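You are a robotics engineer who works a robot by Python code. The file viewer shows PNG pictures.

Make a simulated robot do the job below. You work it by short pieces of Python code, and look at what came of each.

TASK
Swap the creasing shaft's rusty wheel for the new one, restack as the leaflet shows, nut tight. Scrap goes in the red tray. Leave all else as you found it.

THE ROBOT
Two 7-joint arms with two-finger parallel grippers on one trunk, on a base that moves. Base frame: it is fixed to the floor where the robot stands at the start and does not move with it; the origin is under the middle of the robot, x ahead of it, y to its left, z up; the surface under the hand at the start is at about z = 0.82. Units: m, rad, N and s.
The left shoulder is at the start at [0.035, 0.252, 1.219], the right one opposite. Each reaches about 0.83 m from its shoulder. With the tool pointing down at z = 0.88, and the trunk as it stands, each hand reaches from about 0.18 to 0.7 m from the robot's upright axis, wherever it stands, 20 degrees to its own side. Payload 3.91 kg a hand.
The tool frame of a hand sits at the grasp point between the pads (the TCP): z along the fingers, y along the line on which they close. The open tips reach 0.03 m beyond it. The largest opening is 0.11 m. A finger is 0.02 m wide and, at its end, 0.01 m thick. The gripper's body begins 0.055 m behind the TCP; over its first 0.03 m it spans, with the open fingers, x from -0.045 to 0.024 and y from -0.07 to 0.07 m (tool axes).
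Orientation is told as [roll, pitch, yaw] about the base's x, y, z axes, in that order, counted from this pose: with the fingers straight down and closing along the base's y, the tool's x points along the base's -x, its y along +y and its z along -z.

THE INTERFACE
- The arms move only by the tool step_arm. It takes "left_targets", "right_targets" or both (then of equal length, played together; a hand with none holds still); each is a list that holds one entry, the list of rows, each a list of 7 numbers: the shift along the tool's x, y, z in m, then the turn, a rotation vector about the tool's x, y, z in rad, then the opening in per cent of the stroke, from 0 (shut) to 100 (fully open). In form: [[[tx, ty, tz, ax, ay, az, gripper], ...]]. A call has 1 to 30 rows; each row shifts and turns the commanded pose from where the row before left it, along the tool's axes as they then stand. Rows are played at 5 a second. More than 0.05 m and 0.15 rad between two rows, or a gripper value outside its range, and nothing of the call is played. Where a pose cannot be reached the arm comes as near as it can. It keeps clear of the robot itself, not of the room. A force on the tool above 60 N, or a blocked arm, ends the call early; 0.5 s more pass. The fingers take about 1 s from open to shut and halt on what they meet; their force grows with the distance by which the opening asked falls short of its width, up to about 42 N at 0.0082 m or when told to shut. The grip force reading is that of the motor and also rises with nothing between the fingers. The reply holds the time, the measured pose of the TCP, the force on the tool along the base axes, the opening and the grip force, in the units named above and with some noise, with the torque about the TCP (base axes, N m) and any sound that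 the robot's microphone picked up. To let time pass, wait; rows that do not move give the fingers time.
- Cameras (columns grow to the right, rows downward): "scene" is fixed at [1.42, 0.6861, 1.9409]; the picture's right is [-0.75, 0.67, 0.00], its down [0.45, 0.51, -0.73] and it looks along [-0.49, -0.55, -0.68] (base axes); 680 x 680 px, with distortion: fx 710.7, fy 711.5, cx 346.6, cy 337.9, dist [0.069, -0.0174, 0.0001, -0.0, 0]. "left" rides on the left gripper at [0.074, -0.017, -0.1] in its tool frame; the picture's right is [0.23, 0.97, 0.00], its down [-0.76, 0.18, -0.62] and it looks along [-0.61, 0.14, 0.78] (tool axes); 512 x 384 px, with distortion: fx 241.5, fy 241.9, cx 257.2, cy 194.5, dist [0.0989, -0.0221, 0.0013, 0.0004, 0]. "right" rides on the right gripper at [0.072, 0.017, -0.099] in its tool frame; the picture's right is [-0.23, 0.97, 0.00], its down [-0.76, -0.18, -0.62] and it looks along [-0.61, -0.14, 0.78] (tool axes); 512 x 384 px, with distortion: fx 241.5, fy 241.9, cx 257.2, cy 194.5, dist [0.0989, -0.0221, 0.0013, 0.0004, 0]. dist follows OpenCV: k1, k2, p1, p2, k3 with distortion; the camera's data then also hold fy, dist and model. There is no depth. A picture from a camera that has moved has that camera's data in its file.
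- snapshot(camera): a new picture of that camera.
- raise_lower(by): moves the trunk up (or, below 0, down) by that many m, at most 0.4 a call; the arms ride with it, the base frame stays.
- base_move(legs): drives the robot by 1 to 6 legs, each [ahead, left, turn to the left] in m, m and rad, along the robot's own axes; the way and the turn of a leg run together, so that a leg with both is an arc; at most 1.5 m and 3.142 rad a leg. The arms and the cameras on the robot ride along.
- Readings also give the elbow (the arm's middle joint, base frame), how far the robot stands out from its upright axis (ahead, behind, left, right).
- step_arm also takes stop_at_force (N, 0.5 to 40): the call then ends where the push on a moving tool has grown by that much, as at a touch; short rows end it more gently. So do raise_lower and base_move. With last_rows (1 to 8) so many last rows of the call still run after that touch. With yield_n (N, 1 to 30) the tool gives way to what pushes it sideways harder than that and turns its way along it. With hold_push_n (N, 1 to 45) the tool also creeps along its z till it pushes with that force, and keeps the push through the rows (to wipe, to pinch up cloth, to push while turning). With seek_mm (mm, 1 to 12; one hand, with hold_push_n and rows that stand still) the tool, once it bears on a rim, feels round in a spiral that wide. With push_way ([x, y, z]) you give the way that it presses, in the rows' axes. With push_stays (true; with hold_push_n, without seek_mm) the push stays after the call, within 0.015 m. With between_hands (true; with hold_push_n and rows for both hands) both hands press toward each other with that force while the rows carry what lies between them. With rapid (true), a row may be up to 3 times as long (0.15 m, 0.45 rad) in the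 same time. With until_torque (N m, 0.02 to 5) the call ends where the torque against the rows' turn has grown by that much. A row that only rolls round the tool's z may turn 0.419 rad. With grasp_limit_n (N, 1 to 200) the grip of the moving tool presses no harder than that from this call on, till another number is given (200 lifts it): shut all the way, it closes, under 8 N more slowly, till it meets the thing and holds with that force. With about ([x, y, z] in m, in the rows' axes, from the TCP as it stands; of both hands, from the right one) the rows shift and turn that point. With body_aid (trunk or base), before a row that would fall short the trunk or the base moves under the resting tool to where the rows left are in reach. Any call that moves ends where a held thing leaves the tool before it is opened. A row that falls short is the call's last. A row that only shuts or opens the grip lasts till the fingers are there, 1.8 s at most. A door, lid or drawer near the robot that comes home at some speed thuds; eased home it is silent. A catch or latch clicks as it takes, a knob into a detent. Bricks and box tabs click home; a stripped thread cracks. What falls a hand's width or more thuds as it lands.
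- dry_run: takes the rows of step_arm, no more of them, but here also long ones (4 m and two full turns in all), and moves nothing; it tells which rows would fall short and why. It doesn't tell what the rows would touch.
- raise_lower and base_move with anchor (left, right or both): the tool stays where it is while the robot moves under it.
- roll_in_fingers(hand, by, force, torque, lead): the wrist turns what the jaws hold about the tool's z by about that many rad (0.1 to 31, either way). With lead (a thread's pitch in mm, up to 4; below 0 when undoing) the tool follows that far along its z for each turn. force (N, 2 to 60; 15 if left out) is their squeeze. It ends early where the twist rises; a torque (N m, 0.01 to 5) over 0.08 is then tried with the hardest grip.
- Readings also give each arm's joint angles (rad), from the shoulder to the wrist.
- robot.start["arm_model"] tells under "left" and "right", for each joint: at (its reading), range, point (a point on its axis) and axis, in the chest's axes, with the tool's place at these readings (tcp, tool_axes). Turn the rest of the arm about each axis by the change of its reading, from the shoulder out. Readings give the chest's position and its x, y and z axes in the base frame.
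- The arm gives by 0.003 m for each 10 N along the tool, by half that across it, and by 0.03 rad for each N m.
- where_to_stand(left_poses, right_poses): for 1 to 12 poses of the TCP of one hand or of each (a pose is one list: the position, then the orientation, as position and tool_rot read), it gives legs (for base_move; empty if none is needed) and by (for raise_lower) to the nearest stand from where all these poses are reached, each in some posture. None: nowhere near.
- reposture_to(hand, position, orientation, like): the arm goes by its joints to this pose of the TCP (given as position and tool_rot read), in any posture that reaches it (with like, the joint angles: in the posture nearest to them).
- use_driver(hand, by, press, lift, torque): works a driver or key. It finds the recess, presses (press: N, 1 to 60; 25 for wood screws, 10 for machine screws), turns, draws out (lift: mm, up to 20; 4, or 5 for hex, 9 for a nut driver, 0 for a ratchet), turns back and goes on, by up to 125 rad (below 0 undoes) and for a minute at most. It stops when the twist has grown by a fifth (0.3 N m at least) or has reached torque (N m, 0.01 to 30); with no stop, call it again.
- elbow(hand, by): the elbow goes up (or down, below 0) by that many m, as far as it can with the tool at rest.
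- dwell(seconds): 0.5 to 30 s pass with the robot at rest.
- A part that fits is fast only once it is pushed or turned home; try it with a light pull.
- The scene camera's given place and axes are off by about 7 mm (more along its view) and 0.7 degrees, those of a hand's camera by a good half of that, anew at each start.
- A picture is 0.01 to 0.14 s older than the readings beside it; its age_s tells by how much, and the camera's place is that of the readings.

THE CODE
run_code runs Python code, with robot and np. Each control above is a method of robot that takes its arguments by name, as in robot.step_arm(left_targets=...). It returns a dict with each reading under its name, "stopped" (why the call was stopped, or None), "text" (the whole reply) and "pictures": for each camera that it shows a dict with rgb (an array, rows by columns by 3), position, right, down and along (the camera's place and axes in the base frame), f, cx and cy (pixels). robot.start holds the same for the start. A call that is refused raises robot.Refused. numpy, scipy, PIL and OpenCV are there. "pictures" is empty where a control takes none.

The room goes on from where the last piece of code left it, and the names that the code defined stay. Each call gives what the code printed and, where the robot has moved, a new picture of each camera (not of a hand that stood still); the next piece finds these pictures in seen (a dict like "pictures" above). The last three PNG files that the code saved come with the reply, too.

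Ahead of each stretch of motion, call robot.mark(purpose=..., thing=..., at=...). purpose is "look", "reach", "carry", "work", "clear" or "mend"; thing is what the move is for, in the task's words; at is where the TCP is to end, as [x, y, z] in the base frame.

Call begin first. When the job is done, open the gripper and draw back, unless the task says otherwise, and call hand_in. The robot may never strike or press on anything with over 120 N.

Request:
begin()

```text
The code runs in /workdir/runs/start0.
time: 0.0
left_position: [0.2476, 0.3377, 1.1678]
left_tool_rot: [0.002, 0.0, 0.002]
left_ft_force: [0.4, -0.4, 0.5]
left_torque: [0.01, 0.02, 0.02]
left_opening: 0.11
left_finger_force: 0.1
left_joint angles: [0.391, 1.805, 0.386, 2.475, 2.101, -1.674, 0.967]
left_elbow: [0.0539, 0.5715, 1.3108]
right_position: [0.35, -0.2548, 1.3576]
right_tool_rot: [-0.001, -0.002, -0.002]
right_ft_force: [0.1, -0.7, -0.5]
right_torque: [0.01, 0.01, 0.02]
right_opening: 0.11
right_finger_force: 0.1
right_joint angles: [0.052, 2.454, 0.822, 1.761, 2.501, -1.717, 0.752]
right_elbow: [0.1143, -0.4461, 1.4789]
trunk travel left (down, up): [-0.474, 0.041]
robot x, y, heading: [0.0037, 0.0004, 0.003]
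stands out: [0.401, 0.28, 0.648, 0.527]
chest position: [0.0164, -0.0005, 1.2253]
chest axes: [[0.959, 0.0, -0.2833], [0.0, 1.0, 0.0], [0.2833, 0.0, 0.959]]
at 0 s; pictures: scene, right, left
```

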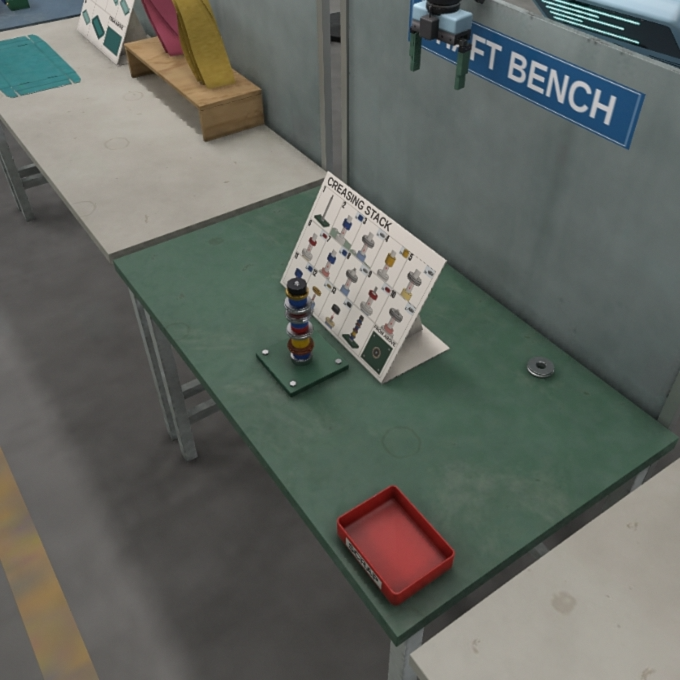

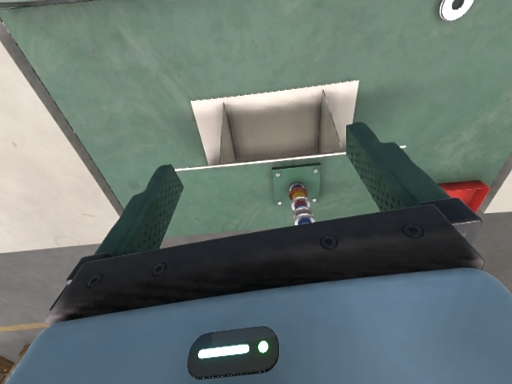

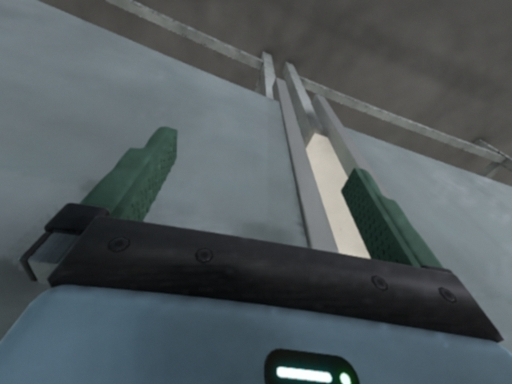

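```python
from PIL import Image
import cv2, json
print(robot.start.keys())
for k,p in robot.start['pictures'].items():
    print(k,{a:(b if a!='rgb' else b.shape) for a,b in p.items()})
print(robot.start['arm_model'])
print(robot.start['text'])
def crop(img,x0,y0,x1,y1,s,name):
    im=Image.fromarray(img[y0:y1,x0:x1]).resize((int((x1-x0)*s),int((y1-y0)*s)),Image.LANCZOS); im.save(name)
sc=robot.start['pictures']['scene']['rgb']
crop(sc,240,160,460,410,4.5,'a.png')
crop(sc,0,0,680,680,1.6,'b.png')
```

```text
dict_keys(['stopped', 'text', 'time', 'left_position', 'left_tool_rot', 'left_ft_force', 'left_torque', 'left_opening', 'left_finger_force', 'left_joint angles', 'left_elbow', 'right_position', 'right_tool_rot', 'right_ft_force', 'right_torque', 'right_opening', 'right_finger_force', 'right_joint angles', 'right_elbow', 'trunk travel left (down, up)', 'robot x, y, heading', 'stands out', 'chest position', 'chest axes', 'pictures', 'arm_model'])
scene {'position': array([1.42  , 0.6861, 1.9409]), 'right': array([-0.7463,  0.6656,  0.    ]), 'down': array([ 0.4534,  0.5084, -0.7321]), 'along': array([-0.4873, -0.5464, -0.6812]), 'f': 710.7, 'cx': 346.6, 'cy': 337.9, 'fy': 711.5, 'dist': array([ 0.069 , -0.0174,  0.0001, -0.    ,  0.    ]), 'model': 'radial', 'age_s': 0.038, 'rgb': (680, 680, 3)}
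right {'position': array([ 0.2769, -0.2373,  1.4529]), 'right': array([ 2.283e-01,  9.736e-01, -4.000e-04]), 'down': array([ 0.7609, -0.1782,  0.6239]), 'along': array([ 0.6074, -0.1428, -0.7815]), 'f': 241.5, 'cx': 257.2, 'cy': 194.5, 'fy': 241.9, 'dist': array([ 0.0989, -0.0221,  0.0013,  0.0004,  0.    ]), 'model': 'radial', 'age_s': 0.035, 'rgb': (384, 512, 3)}
left {'position': array([0.1744, 0.321 , 1.2675]), 'right': array([-2.277e-01,  9.737e-01,  2.000e-04]), 'down': array([0.7615, 0.1779, 0.6233]), 'along': array([ 0.6068,  0.1421, -0.7821]), 'f': 241.5, 'cx': 257.2, 'cy': 194.5, 'fy': 241.9, 'dist': array([ 0.0989, -0.0221,  0.0013,  0.0004,  0.    ]), 'model': 'radial', 'age_s': 0.033, 'rgb': (384, 512, 3)}
{'left': {'at': [0.39095, 1.80519, 0.38554, 2.47453, 2.10207, -1.6736, 0.96691], 'range': [[-1.15192, 2.96706], [-0.40143, 2.56563], [-2.56563, 2.56563], [0.03491, 2.51327], [-2.86234, 2.86234], [-2.00713, 2.00713], [-3.00197, 3.00197]], 'point': [[0.02, 0.182, 0.0], [0.02, 0.252, 0.0], [0.0112, 0.3491, 0.0214], [0.0121, 0.5731, 0.0922], [0.0778, 0.5086, 0.138], [0.185, 0.3377, 0.192], [0.2006, 0.3377, 0.1393]], 'axis': [[0.0, -1.0, 0.0], [0.9246, 0.0, 0.381], [0.0885, -0.9726, -0.2148], [0.6911, 0.2153, -0.69], [-0.5134, 0.8182, -0.2589], [-0.7887, -0.5687, -0.2333], [-0.2837, 0.0001, 0.9589]], 'slides': [False, False, False, False, False, False, False], 'tcp': [0.2389, 0.3377, 0.0098], 'tool_axes': [[-0.9589, -0.001, -0.2837], [-0.0009, 1.0, -0.0004], [0.2837, -0.0001, -0.9589]]}, 'right': {'at': [0.05323, 2.45358, 0.82118, 1.76069, 2.50141, -1.71688, 0.75241], 'range': [[-1.15192, 2.96706], [-0.40143, 2.56563], [-2.56563, 2.56563], [0.03491, 2.51327], [-2.86234, 2.86234], [-2.00713, 2.00713], [-3.00197, 3.00197]], 'point': [[0.02, -0.182, 0.0], [0.02, -0.252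, 0.0], [0.0159, -0.3154, 0.077], [0.026, -0.4463, 0.2718], [0.0926, -0.3955, 0.3313], [0.2287, -0.2544, 0.4035], [0.2443, -0.2544, 0.3508]], 'axis': [[0.0, -1.0, 0.0], [-0.9986, 0.0, -0.0531], [-0.0411, -0.6349, 0.7715], [-0.7539, 0.5264, 0.3931], [0.6516, 0.6752, 0.3457], [0.6545, -0.7308, 0.1938], [0.2846, 0.0007, -0.9587]], 'slides': [False, False, False, False, False, False, False], 'tcp': [0.2828, -0.2543, 0.2214], 'tool_axes': [[-0.9587, 0.0012, -0.2846], [0.0009, 1.0, 0.001], [0.2846, 0.0007, -0.9587]]}}
time: 0.0
left_position: [0.2476, 0.3377, 1.1678]
left_tool_rot: [0.002, 0.0, 0.002]
left_ft_force: [0.4, -0.4, 0.5]
left_torque: [0.01, 0.02, 0.02]
left_opening: 0.11
left_finger_force: 0.1
left_joint angles: [0.391, 1.805, 0.386, 2.475, 2.101, -1.674, 0.967]
left_elbow: [0.0539, 0.5715, 1.3108]
right_position: [0.35, -0.2548, 1.3576]
right_tool_rot: [-0.001, -0.002, -0.002]
right_ft_force: [0.1, -0.7, -0.5]
right_torque: [0.01, 0.01, 0.02]
right_opening: 0.11
right_finger_force: 0.1
right_joint angles: [0.052, 2.454, 0.822, 1.761, 2.501, -1.717, 0.752]
right_elbow: [0.1143, -0.4461, 1.4789]
trunk travel left (down, up): [-0.474, 0.041]
robot x, y, heading: [0.0037, 0.0004, 0.003]
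stands out: [0.401, 0.28, 0.648, 0.527]
chest position: [0.0164, -0.0005, 1.2253]
chest axes: [[0.959, 0.0, -0.2833], [0.0, 1.0, 0.0], [0.2833, 0.0, 0.959]]
at 0 s; pictures: a.png, b.png
```

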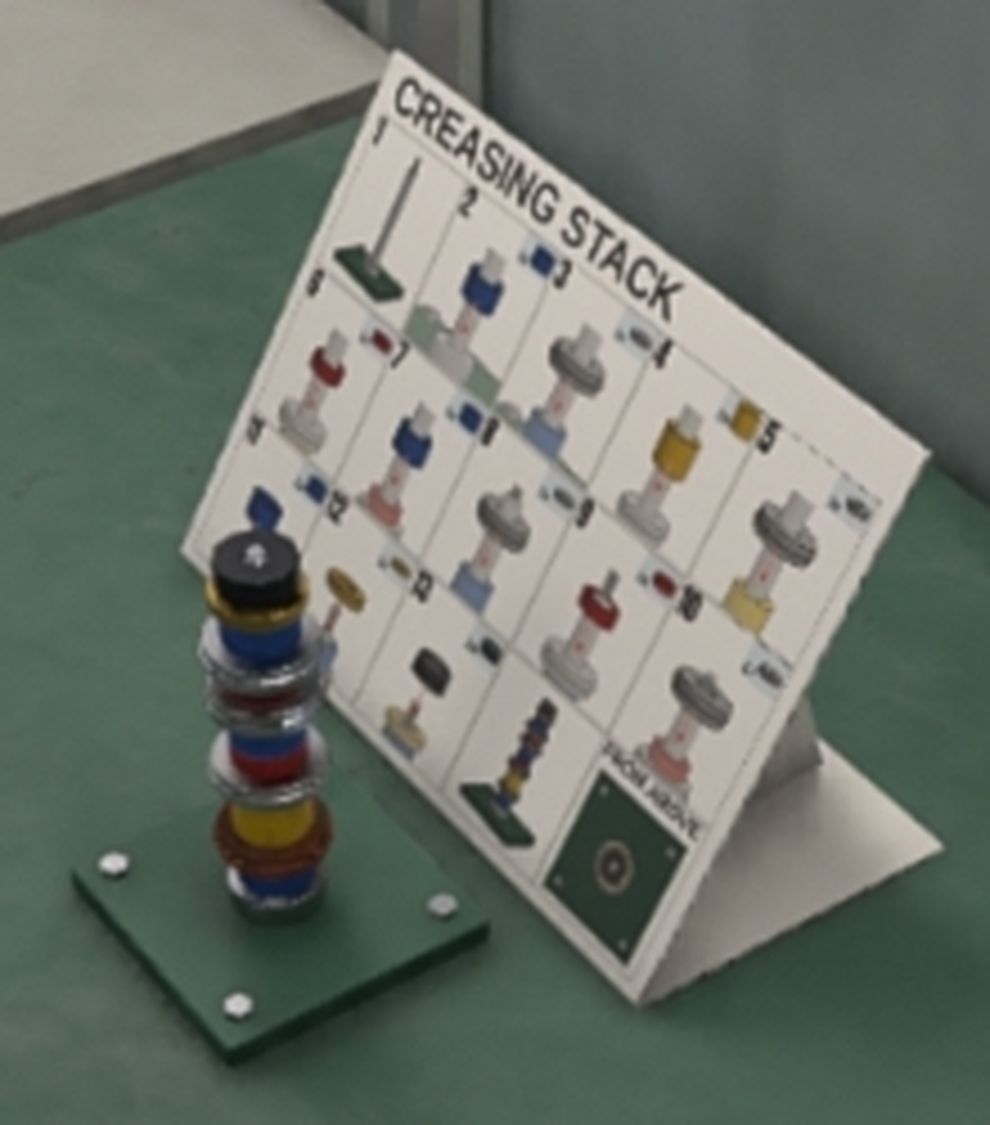

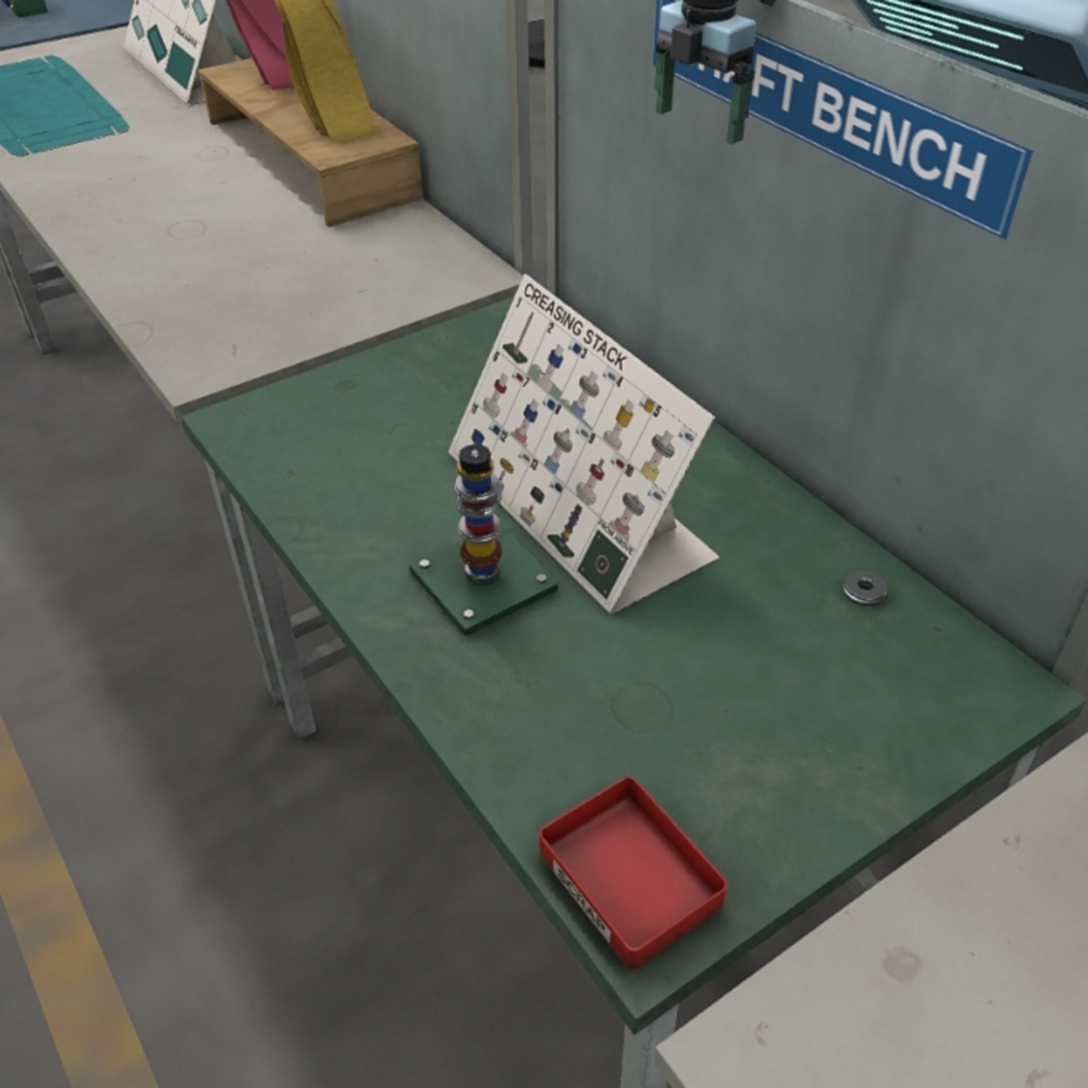

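```python
from scipy.spatial.transform import Rotation as Rot
def K(p): return np.array([[p['f'],0,p['cx']],[0,p['fy'],p['cy']],[0,0,1.]])
def ray(p,u,v):
    n=cv2.undistortPointsIter(np.array([[[u,v]]],float),K(p),np.array(p['dist'],float),None,None,(3,50,1e-9))[0,0]
    d=p['right']*n[0]+p['down']*n[1]+p['along']; return d/np.linalg.norm(d)
def onz(p,u,v,z):
    d=ray(p,u,v); return p['position']+d*(z-p['position'][2])/d[2]
def proj(p,X):
    X=np.atleast_2d(np.array(X,float))-p['position']
    c=np.stack([X@p['right'],X@p['down'],X@p['along']],1)
    uv,_=cv2.projectPoints(c,np.zeros(3),np.zeros(3),K(p),np.array(p['dist'],float)); return uv[:,0].squeeze()
def tri(obs):
    A=np.zeros((3,3));b=np.zeros(3)
    for p,u,v in obs:
        d=ray(p,u,v);M=np.eye(3)-np.outer(d,d);A+=M;b+=M@p['position']
    X=np.linalg.solve(A,b);return X,[np.round(proj(p,X)-[u,v],1) for p,u,v in obs]
np.set_printoptions(precision=4,suppress=True,linewidth=160)
S=robot.start['pictures']['scene'];R0=robot.start['pictures']['right'];L0=robot.start['pictures']['left']
for n,(u,v) in dict(c1=(114,261),c2=(398,638),c3=(677,437),c4=(326,183),plate1=(256,354),plate2=(291,393),plate3=(348,365),shaft=(301,358),wheel=(541,367),tray=(395,548),leaf1=(281,283),leaf2=(382,382),leaf3=(449,348),t2a=(411,655),t2b=(679,462),t1=(110,255),t1b=(0,120)).items():
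    print(n,onz(S,u,v,0.82))
print(tri([(S,541,366),(R0,456,5)]))
print(tri([(S,328,171),(R0,173,169)]))
print(tri([(S,446,260),(R0,405,146)]))
print(tri([(S,449,348),(R0,359,80)]))
print(proj(S,[0.35,-0.2548,1.3576]),proj(S,[0.2476,0.3377,1.1678]))
crop(R0['rgb'],0,0,512,384,2,'a.png');crop(L0['rgb'],0,0,512,384,2,'b.png');crop(sc,300,0,680,200,3,'c.png')
```

```text
c1 [ 0.874  -0.8336  0.82  ]
c2 [1.0204 0.36   0.82  ]
c3 [0.3202 0.4398 0.82  ]
c4 [ 0.2094 -0.7645  0.82  ]
plate1 [ 0.8063 -0.3094  0.82  ]
plate2 [ 0.8216 -0.1632  0.82  ]
plate3 [ 0.6747 -0.145   0.82  ]
shaft [ 0.7387 -0.2318  0.82  ]
wheel [0.3606 0.1428 0.82  ]
tray [0.9137 0.2456 0.82  ]
leaf1 [ 0.6065 -0.4746  0.82  ]
leaf2 [ 0.6542 -0.0571  0.82  ]
leaf3 [ 0.4666 -0.0326  0.82  ]
t2a [1.0238 0.3919 0.82  ]
t2b [0.3738 0.4741 0.82  ]
t1 [ 0.869  -0.8639  0.82  ]
t1b [ 0.7722 -1.7851  0.82  ]
(array([0.3834, 0.1397, 0.8332]), [array([-6.5,  0.9]), array([ 8.6, -7.8])])
(array([ 0.4704, -0.4373,  1.0952]), [array([1.8, 1.6]), array([-2.2,  2.4])])
(array([ 0.5137, -0.0424,  1.0869]), [array([-3.5, -0.4]), array([ 4.2, -3.1])])
(array([ 0.478 , -0.0341,  0.8272]), [array([-3.6, -0.3]), array([ 3., -3.])])
[432.9196  68.8171] [707.3187 257.7796]
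at 0 s; pictures: a.png, b.png, c.png
```

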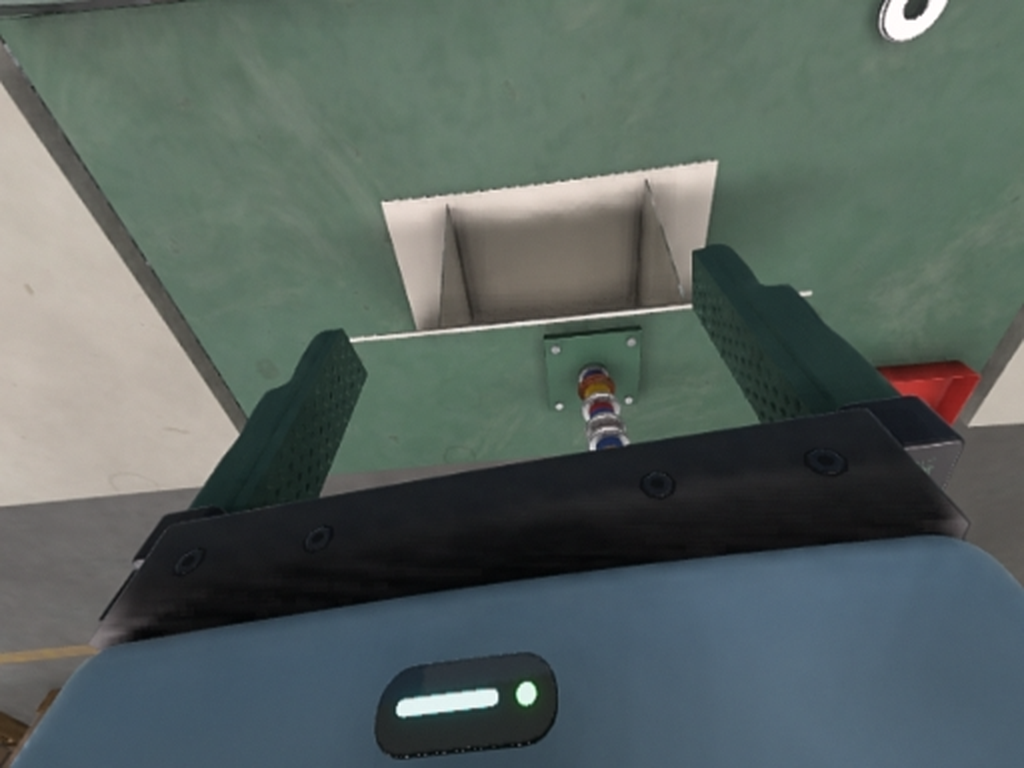

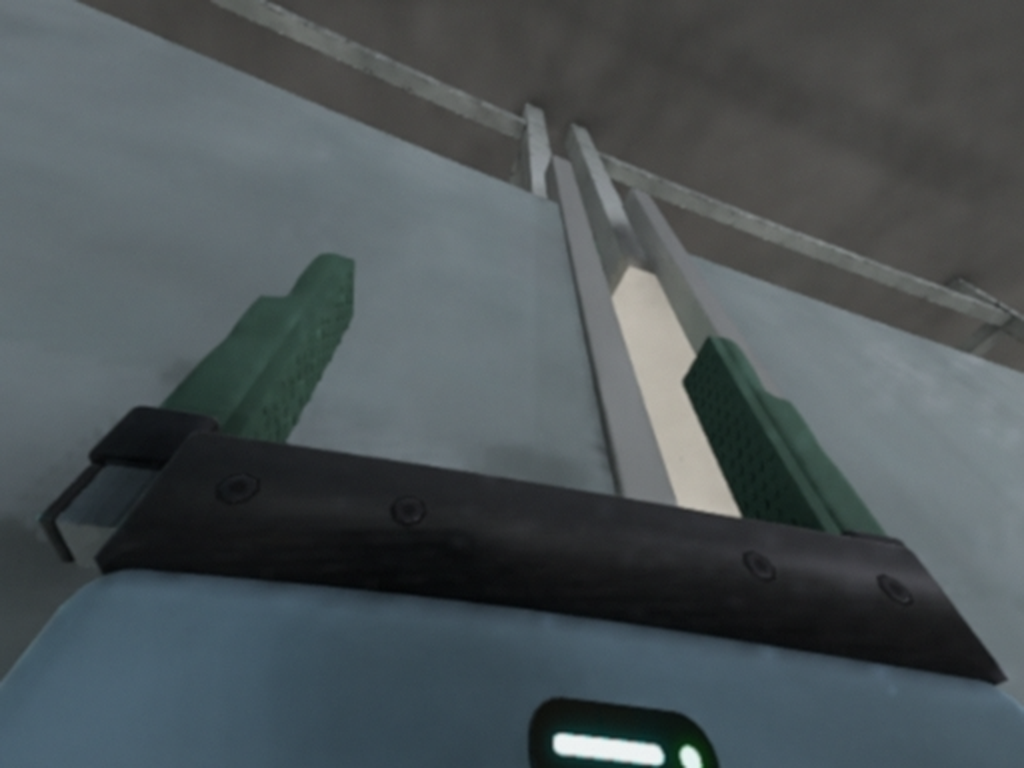

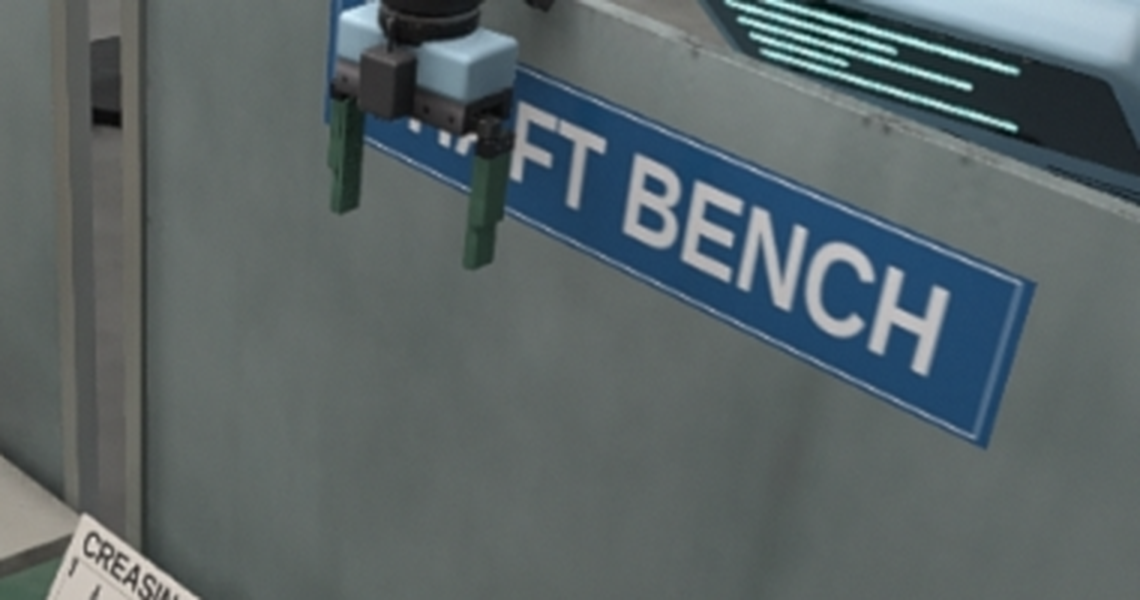

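```python
def onplane(p,u,v,P0,n):
    d=ray(p,u,v); return p['position']+d*((np.array(P0)-p['position'])@n)/(d@n)
a=onz(S,660,416,0.82); b=onz(S,448,262,0.82); print(a,b)
t=(a-b);t/=np.linalg.norm(t); n=np.array([t[1],-t[0],0]);print(t,n,np.degrees(np.arctan2(n[1],n[0])))
for uv in [(500,1),(600,38),(679,72),(645,94),(629,149),(345,0),(345,180),(325,170)]:
    print(uv,onplane(S,*uv,a,n))
# right cam: panel/table line
print(onz(R0,10,12,0.82),onz(R0,100,2,0.82))
print('front edge',onz(R0,170,236,0.82),onz(R0,230,232,0.82),onz(R0,500,213,0.82),onz(R0,5,253,0.82))
print('floor line',onz(R0,5,329,0),onz(R0,45,325,0),onz(S,0,450,0),onz(S,98,679,0),onz(S,45,679,0))
print('left cam floor',onz(L0,266,52,0),onz(L0,288,62,0),onz(L0,480,140,0), onz(L0,316,133,0.82))
for uv in [(0,0),(256,0),(511,0),(511,100)]: print(onz(L0,*uv,0))
crop(sc,0,0,300,250,3.5,'a.png');crop(R0['rgb'],0,220,130,384,6,'b.png');crop(L0['rgb'],400,100,512,220,6,'c.png')
```

```text
[0.2954 0.3889 0.82  ] [ 0.2275 -0.2536  0.82  ]
[0.1052 0.9945 0.    ] [ 0.9945 -0.1052  0.    ] -6.036143054243459
(500, 1) [ 0.2328 -0.2032  1.4695]
(600, 38) [0.2581 0.036  1.4714]
(679, 72) [0.2748 0.1938 1.4651]
(645, 94) [0.27   0.1484 1.4135]
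(629, 149) [0.2702 0.1501 1.3142]
(345, 0) [ 0.1791 -0.7113  1.3393]
(345, 180) [ 0.1789 -0.7126  0.841 ]
(325, 170) [ 0.1678 -0.8176  0.8251]
[ 0.2069 -0.724   0.82  ] [ 0.227  -0.5434  0.82  ]
front edge [ 0.8898 -0.7235  0.82  ] [ 0.9228 -0.4955  0.82  ] [1.0274 0.4129 0.82  ] [ 0.8252 -1.3497  0.82  ]
floor line [ 2.7136 -3.9098  0.    ] [ 2.7658 -3.4326  0.    ] [ 1.276 -1.236  0.   ] [ 1.3842 -0.3286  0.    ] [ 1.4845 -0.4215  0.    ]
left cam floor [0.3551 0.4039 0.    ] [0.3698 0.512  0.    ] [0.5178 1.6345 0.    ] [0.3462 0.4791 0.82  ]
[ 0.4482 -0.635   0.    ]
[0.198  0.3217 0.    ]
[-0.0007  1.2861  0.    ]
[0.3117 1.6087 0.    ]
at 0 s; pictures: a.png, b.png, c.png
```

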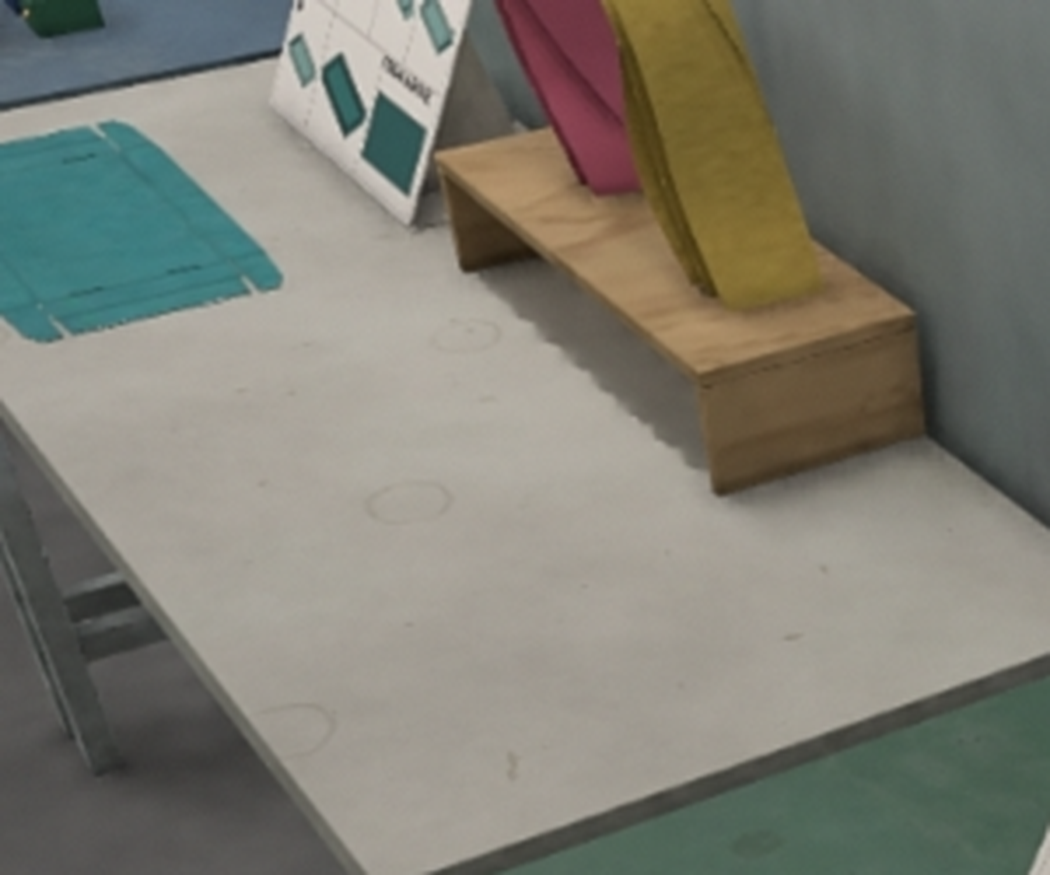

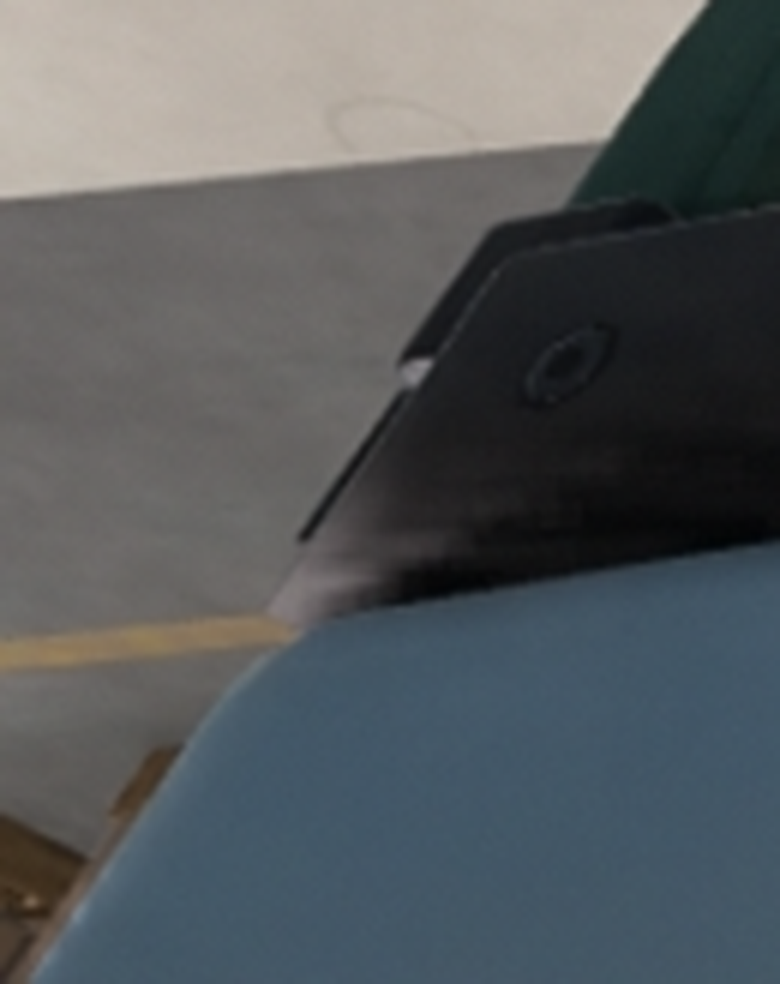

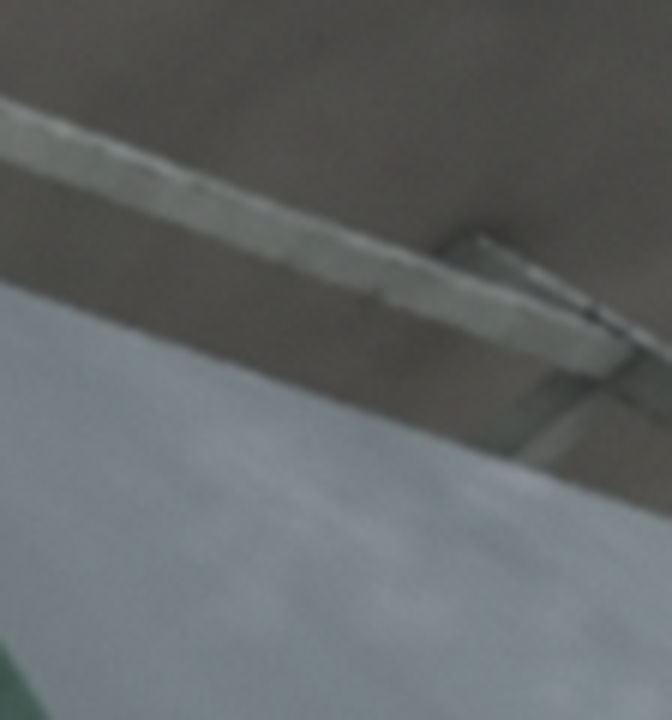

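```python
def snap(cam,n=1):
    ims=[]
    for i in range(n):
        r=robot.snapshot(camera=cam); p=r['pictures'][cam]; ims.append(p['rgb'].astype(float))
    p=dict(p); p['rgb']=np.clip(np.mean(ims,0),0,255).astype(np.uint8); return p
S=snap('scene',8); S0=S
crop(S['rgb'],265,265,335,375,10,'a.png')
crop(S['rgb'],515,345,565,390,12,'c.png')
# rectify leaflet
src=np.float32([[327.5,171],[446.5,260.5],[382,382],[280.5,282]]);dst=np.float32([[0,0],[1200,0],[1200,900],[0,900]])
Image.fromarray(cv2.warpPerspective(S['rgb'],cv2.getPerspectiveTransform(src,dst),(1200,900),flags=cv2.INTER_LANCZOS4)).save('b.png')
RD=np.diag([-1.,1,-1])
def Rm(rpy): return Rot.from_euler('xyz',rpy).as_matrix()@RD
def rpy(R): return Rot.from_matrix(R@RD).as_euler('xyz')
last=robot.start
def pose(h,r=None):
    r=r or last
    return np.array(r[h+'_position'],float),Rm(r[h+'_tool_rot'])
def rows_from(p,R,poses):
    rows=[]
    for q,Q,g in poses:
        rows.append([float(x) for x in list(R.T@(q-p))+list(Rot.from_matrix(R.T@Q).as_rotvec())+[g]]);p,R=q,Q
    return rows
p,R=pose('right')
for tgt,pit in [([0.45,-0.255,1.56],-0.9),([0.42,-0.255,1.58],-0.8),([0.35,-0.255,1.56],0)]:
    rr=rows_from(p,R,[(np.array(tgt),Rm([0,pit,0]),100)])
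    print(Rm([0,pit,0])[:,2],robot.dry_run(right_targets=[rr])['text'])
```

```text
[ 0.7833  0.     -0.6216] every row is in reach
[ 0.7174  0.     -0.6967] every row is in reach
[ 0.  0. -1.] right hand would fall short: row 1 (row 1: joint 2, 6 at its end (1 is at the shoulder); short by 0.101 m and 0.0 rad; no clear posture reaches the last pose from here; it does with the tool turned by [0.367, -0.367, 0.0] rad about the base axes; with body_aid the robot looks for a place from which the rows are in reach)
at 0 s; pictures: scene, a.png, c.png, b.png
```

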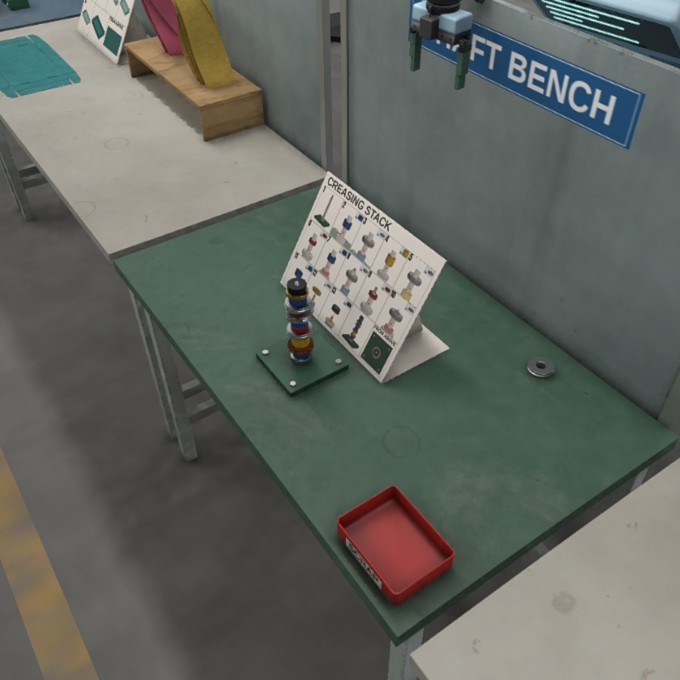

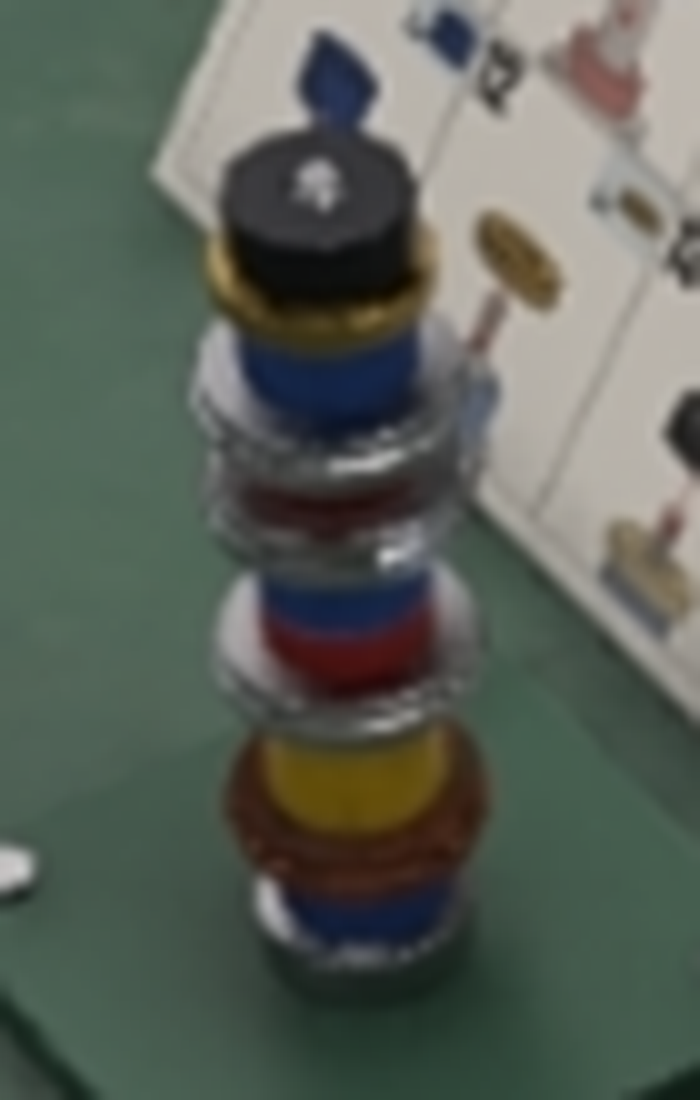

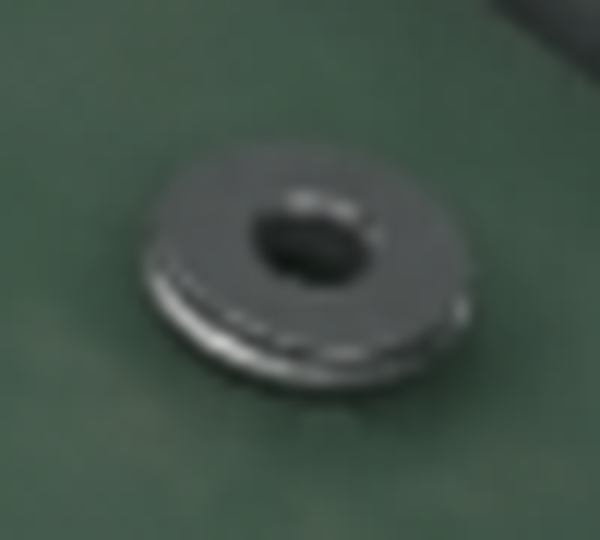

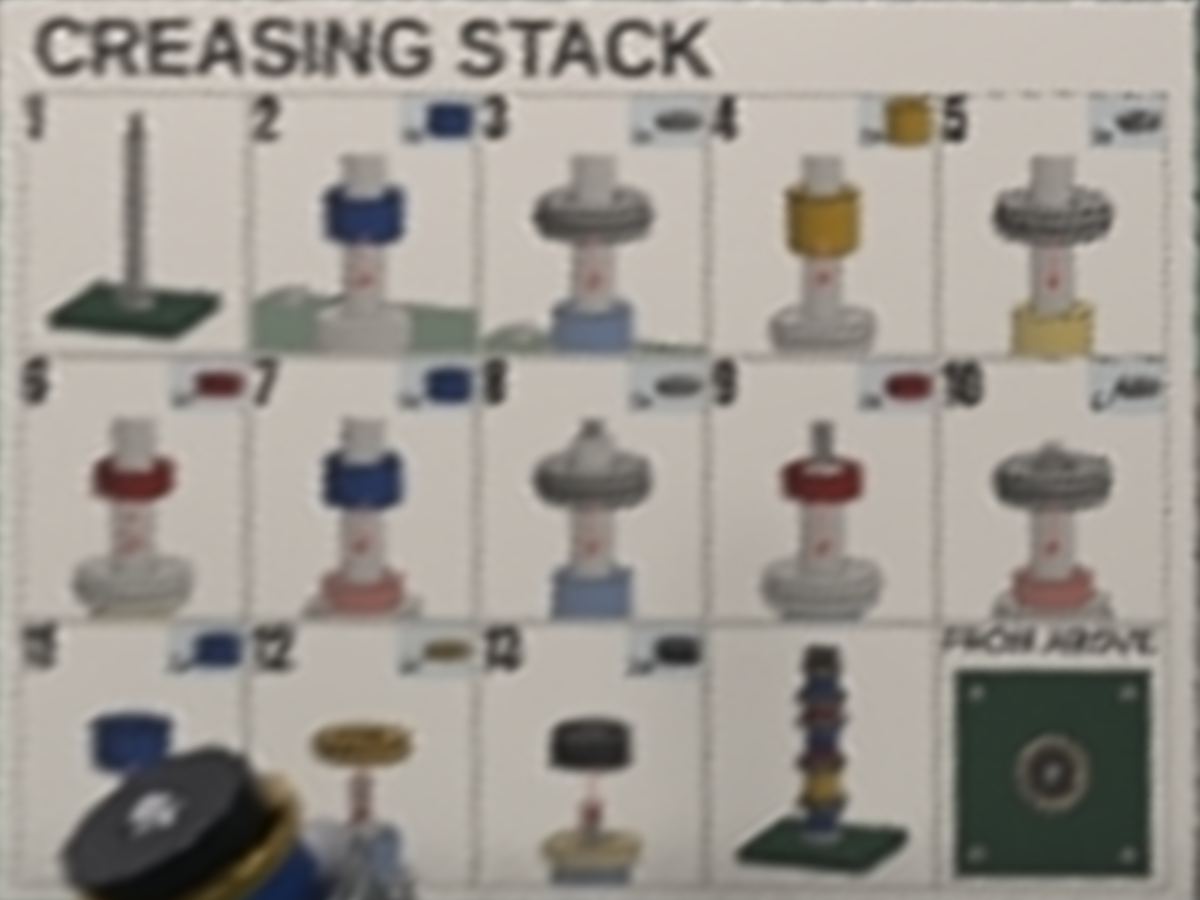

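```python
from scipy.spatial.transform import Slerp
def interp(p,R,q,Q,s):
    rv=Rot.from_matrix(R.T@Q).as_rotvec(); return p+(q-p)*s, R@Rot.from_rotvec(rv*s).as_matrix()
def ang(R,Q): return np.linalg.norm(Rot.from_matrix(R.T@Q).as_rotvec())
def seq(p,R,g,wps,v=0.04,w=0.13):
    # wps: (pos,R,grip[,v]) ; returns list of poses, one per row
    out=[]
    for wp in wps:
        q=np.array(wp[0],float);Q=wp[1];g2=wp[2];vv=wp[3] if len(wp)>3 else v
        n=max(1,int(np.ceil(max(np.linalg.norm(q-p)/vv,ang(R,Q)/w)-1e-6)))
        for i in range(1,n+1):
            a,b=interp(p,R,q,Q,i/n); out.append((a,b,g+(g2-g)*i/n))
        p,R,g=q,Q,g2
    return out
def stretch(p,R,g,sq,n):
    al=[(p,R,g)]+sq;m=len(sq);out=[]
    for i in range(1,n+1):
        t=i*m/n;k=min(int(t),m-1);s=t-k
        a,b=interp(al[k][0],al[k][1],al[k+1][0],al[k+1][1],s);out.append((a,b,al[k][2]+(al[k+1][2]-al[k][2])*s))
    return out
grip={'left':100.,'right':100.}
def brief(r,hs=('left','right')):
    s='t=%.1f stopped=%s'%(r['time'],r['stopped'])
    for h in hs:
        if h+'_position' in r:
            s+='\n %s p=%s rot=%s F=%s T=%s open=%.4f gf=%.1f elbow=%s q=%s'%(h,r[h+'_position'],r[h+'_tool_rot'],r[h+'_ft_force'],r[h+'_torque'],r[h+'_opening'],r[h+'_finger_force'],r[h+'_elbow'],r[h+'_joint angles'])
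    print(s)
def upd(r):
    global last
    last={**last,**{k:v for k,v in r.items() if k!='pictures'}}; return r
def plan(left=None,right=None,v=0.04,w=0.13):
    sq={};st={}
    for h,wps in (('left',left),('right',right)):
        if wps: st[h]=pose(h)+(grip[h],); sq[h]=seq(*st[h],wps,v,w)
    n=max(len(s) for s in sq.values())
    rows={}
    for h in sq:
        if len(sq[h])<n: sq[h]=stretch(*st[h],sq[h],n)
        rows[h]=rows_from(st[h][0],st[h][1],sq[h])
    return rows,n
def dry(left=None,right=None,v=0.04,w=0.13):
    rows,n=plan(left,right,v,w)
    if n>30: rows,n=plan(left,right,v*n/20,w*n/20)
    t=robot.dry_run(**{h+'_targets':[rows[h]] for h in rows})['text'];print(n,t);return t
def move(left=None,right=None,v=0.04,w=0.13,quiet=False,**kw):
    rows,n=plan(left,right,v,w)
    k=int(np.ceil(n/30));m=int(np.ceil(n/k))
    for i in range(0,n,m):
        r=upd(robot.step_arm(**{h+'_targets':[rows[h][i:i+m]] for h in rows},**kw))
        for h in rows: grip[h]=rows[h][i:i+m][-1][6]
        if r['stopped']: break
    if not quiet or r['stopped']: brief(r,list(rows))
    return r
W=0.19
def bywrist(w,R): return np.array(w)+R[:,2]*W
wr=[(bywrist([0.35,-0.255,1.60],Rm([0,-0.4,0])),Rm([0,-0.4,0]),100),(bywrist([0.30,-0.255,1.68],Rm([0,-1.0,0])),Rm([0,-1.0,0]),100)]
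wl=[([0.17,0.38,1.15],Rm([0,0,0.3]),100),([0.08,0.55,1.13],Rm([0,-0.5,1.75]),100)]
dry(wl,wr)
print(onz(S,335,38,0))
```

```text
15 left hand would fall short: row 1, 2, 3, 4, 5, 7 (row 1: joint 4 at its end (1 is at the shoulder); short by 0.011 m and 0.035 rad; the last pose is in reach with the trunk moved by -0.1 m; with body_aid the robot looks for a place from which the rows are in reach)
[-2.008  -3.2828  0.    ]
at 0 s; pictures: scene
```

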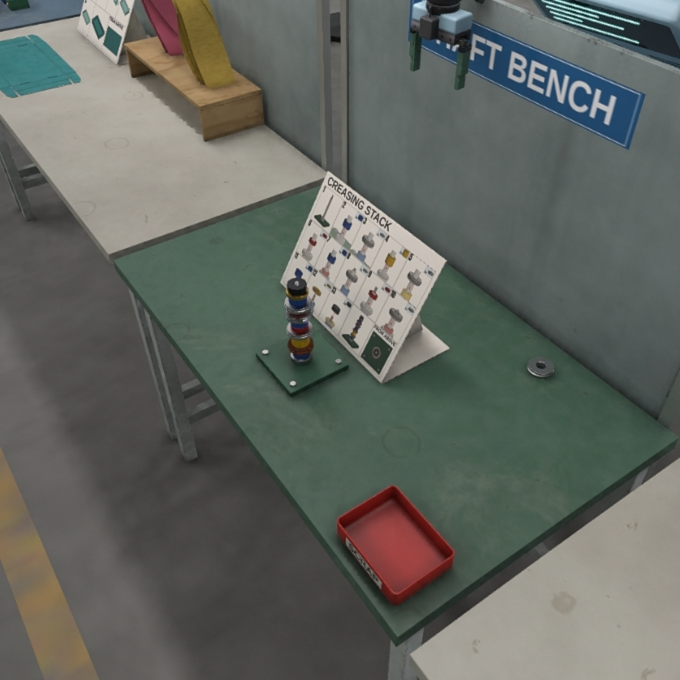

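```python
for wl in ([([0.21,0.46,1.15],Rm([0,0,0.15]),100),([0.10,0.64,1.13],Rm([0,-0.5,1.6]),100)],
           [([0.215,0.44,1.15],Rm([0,0,0.1]),100),([0.10,0.68,1.13],Rm([0,-0.6,1.7]),100)]):
    dry(wl,wr)
```

```text
16 every row is in reach
16 every row is in reach
at 0 s; pictures: scene
```

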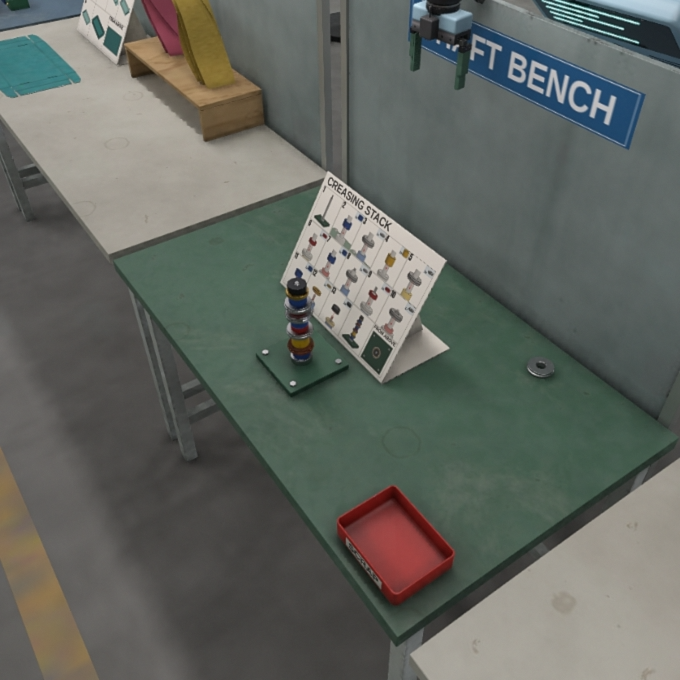

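```python
robot.mark(purpose="look",thing="the way round the bench row (right hand lifted clear of the back panel)",at=[0.10,0.68,1.13])
r=move(wl,wr)
print(r['text'])
```

```text
t=5.0 stopped=None
 left p=[0.1002, 0.6796, 1.1282] rot=[0.001, -0.601, 1.696] F=[-0.6, -0.7, 0.5] T=[-0.02, 0.01, -0.05] open=0.1100 gf=0.0 elbow=[-0.1608, 0.5163, 1.1599] q=[-0.97, 0.819, 1.7, 2.229, 0.972, -1.925, 1.349]
 right p=[0.4603, -0.2547, 1.577] rot=[0.0, -0.998, 0.001] F=[0.5, 0.1, 0.1] T=[0.01, -0.01, 0.02] open=0.1100 gf=0.1 elbow=[0.1196, -0.4247, 1.494] q=[0.037, 2.527, 1.121, 1.382, 1.883, -1.372, 0.675]
time: 5.0
left_position: [0.1002, 0.6796, 1.1282]
left_tool_rot: [0.001, -0.601, 1.696]
left_ft_force: [-0.6, -0.7, 0.5]
left_torque: [-0.02, 0.01, -0.05]
left_opening: 0.11
left_finger_force: 0.0
left_joint angles: [-0.97, 0.819, 1.7, 2.229, 0.972, -1.925, 1.349]
left_elbow: [-0.1608, 0.5163, 1.1599]
right_position: [0.4603, -0.2547, 1.577]
right_tool_rot: [0.0, -0.998, 0.001]
right_ft_force: [0.5, 0.1, 0.1]
right_torque: [0.01, -0.01, 0.02]
right_opening: 0.11
right_finger_force: 0.1
right_joint angles: [0.037, 2.527, 1.121, 1.382, 1.883, -1.372, 0.675]
right_elbow: [0.1196, -0.4247, 1.494]
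left joints allow a turn about the tool's z of: [4.363, -1.571]
right joints allow a turn about the tool's z of: [2.269, -3.665]
trunk travel left (down, up): [-0.474, 0.041]
robot x, y, heading: [0.0037, 0.0004, 0.003]
stands out: [0.491, 0.28, 0.712, 0.501]
chest position: [0.0169, -0.0007, 1.2252]
chest axes: [[0.9588, 0.0, -0.284], [0.0, 1.0, 0.0002], [0.284, -0.0002, 0.9588]]
at 5 s; pictures: scene, right, left
```

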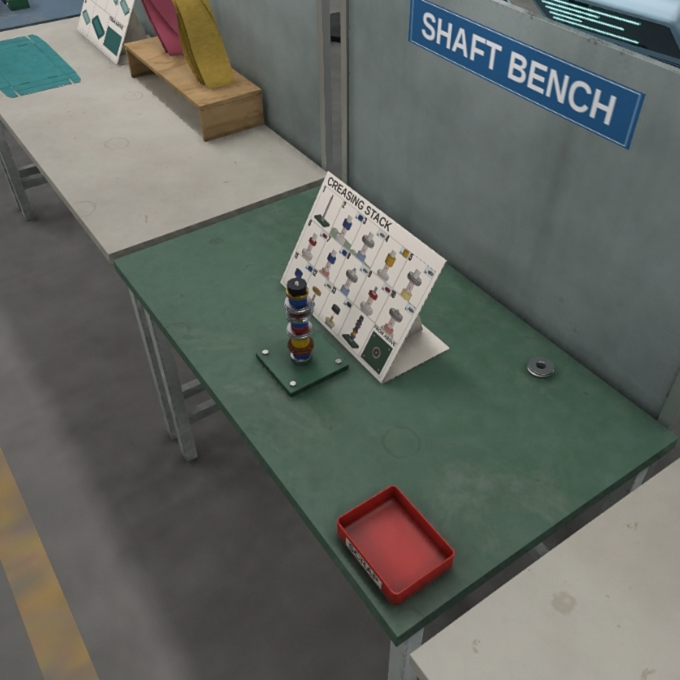

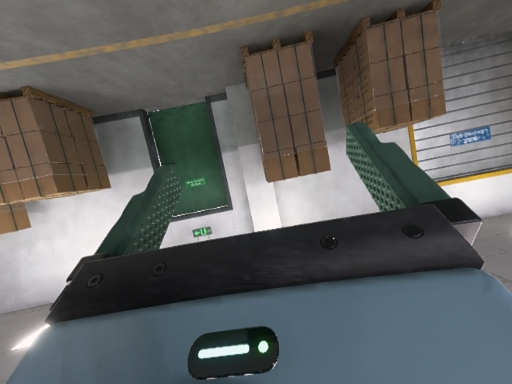

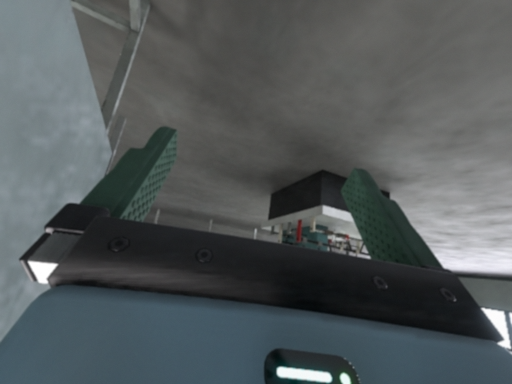

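```python
L=seen['left'];Rr=seen['right']
for uv in [(146,3),(124,120),(271,193),(322,170),(388,191),(256,0),(511,0),(511,150),(160,222),(210,232),(256,235)]: print(uv,onz(L,*uv,0))
for uv in [(0,66),(340,0),(28,88),(245,50),(310,35),(365,18),(435,3),(150,110)]: print('R',uv,onz(Rr,*uv,0))
print(ray(L,110,150),ray(L,71,0))
crop(L['rgb'][::-1,::-1],0,80,512,384,2.3,'a.png')
```

```text
(146, 3) [0.5078 1.6274 0.    ]
(124, 120) [0.8249 2.854  0.    ]
(271, 193) [-1.0352  3.91    0.    ]
(322, 170) [-1.2031  2.7687  0.    ]
(388, 191) [-2.1818  2.8645  0.    ]
(256, 0) [0.0236 1.3944 0.    ]
(511, 0) [-0.9247  1.0222  0.    ]
(511, 150) [-2.1461  1.7036  0.    ]
(160, 222) [0.8491 9.1746 0.    ]
(210, 232) [-0.8533  9.6514  0.    ]
(256, 235) [-2.2553  8.4394  0.    ]
R (0, 66) [ 2.8163 -2.9524 -0.    ]
R (340, 0) [3.2444 0.5788 0.    ]
R (28, 88) [ 3.3154 -3.2307  0.    ]
R (245, 50) [ 3.6645 -0.5069  0.    ]
R (310, 35) [3.7558 0.3247 0.    ]
R (365, 18) [3.7506 0.9738 0.    ]
R (435, 3) [3.9097 1.8022 0.    ]
R (150, 110) [ 4.945  -2.6117  0.    ]
[ 0.283   0.8983 -0.336 ] [ 0.3963  0.6615 -0.6367]
at 5 s; pictures: a.png
```

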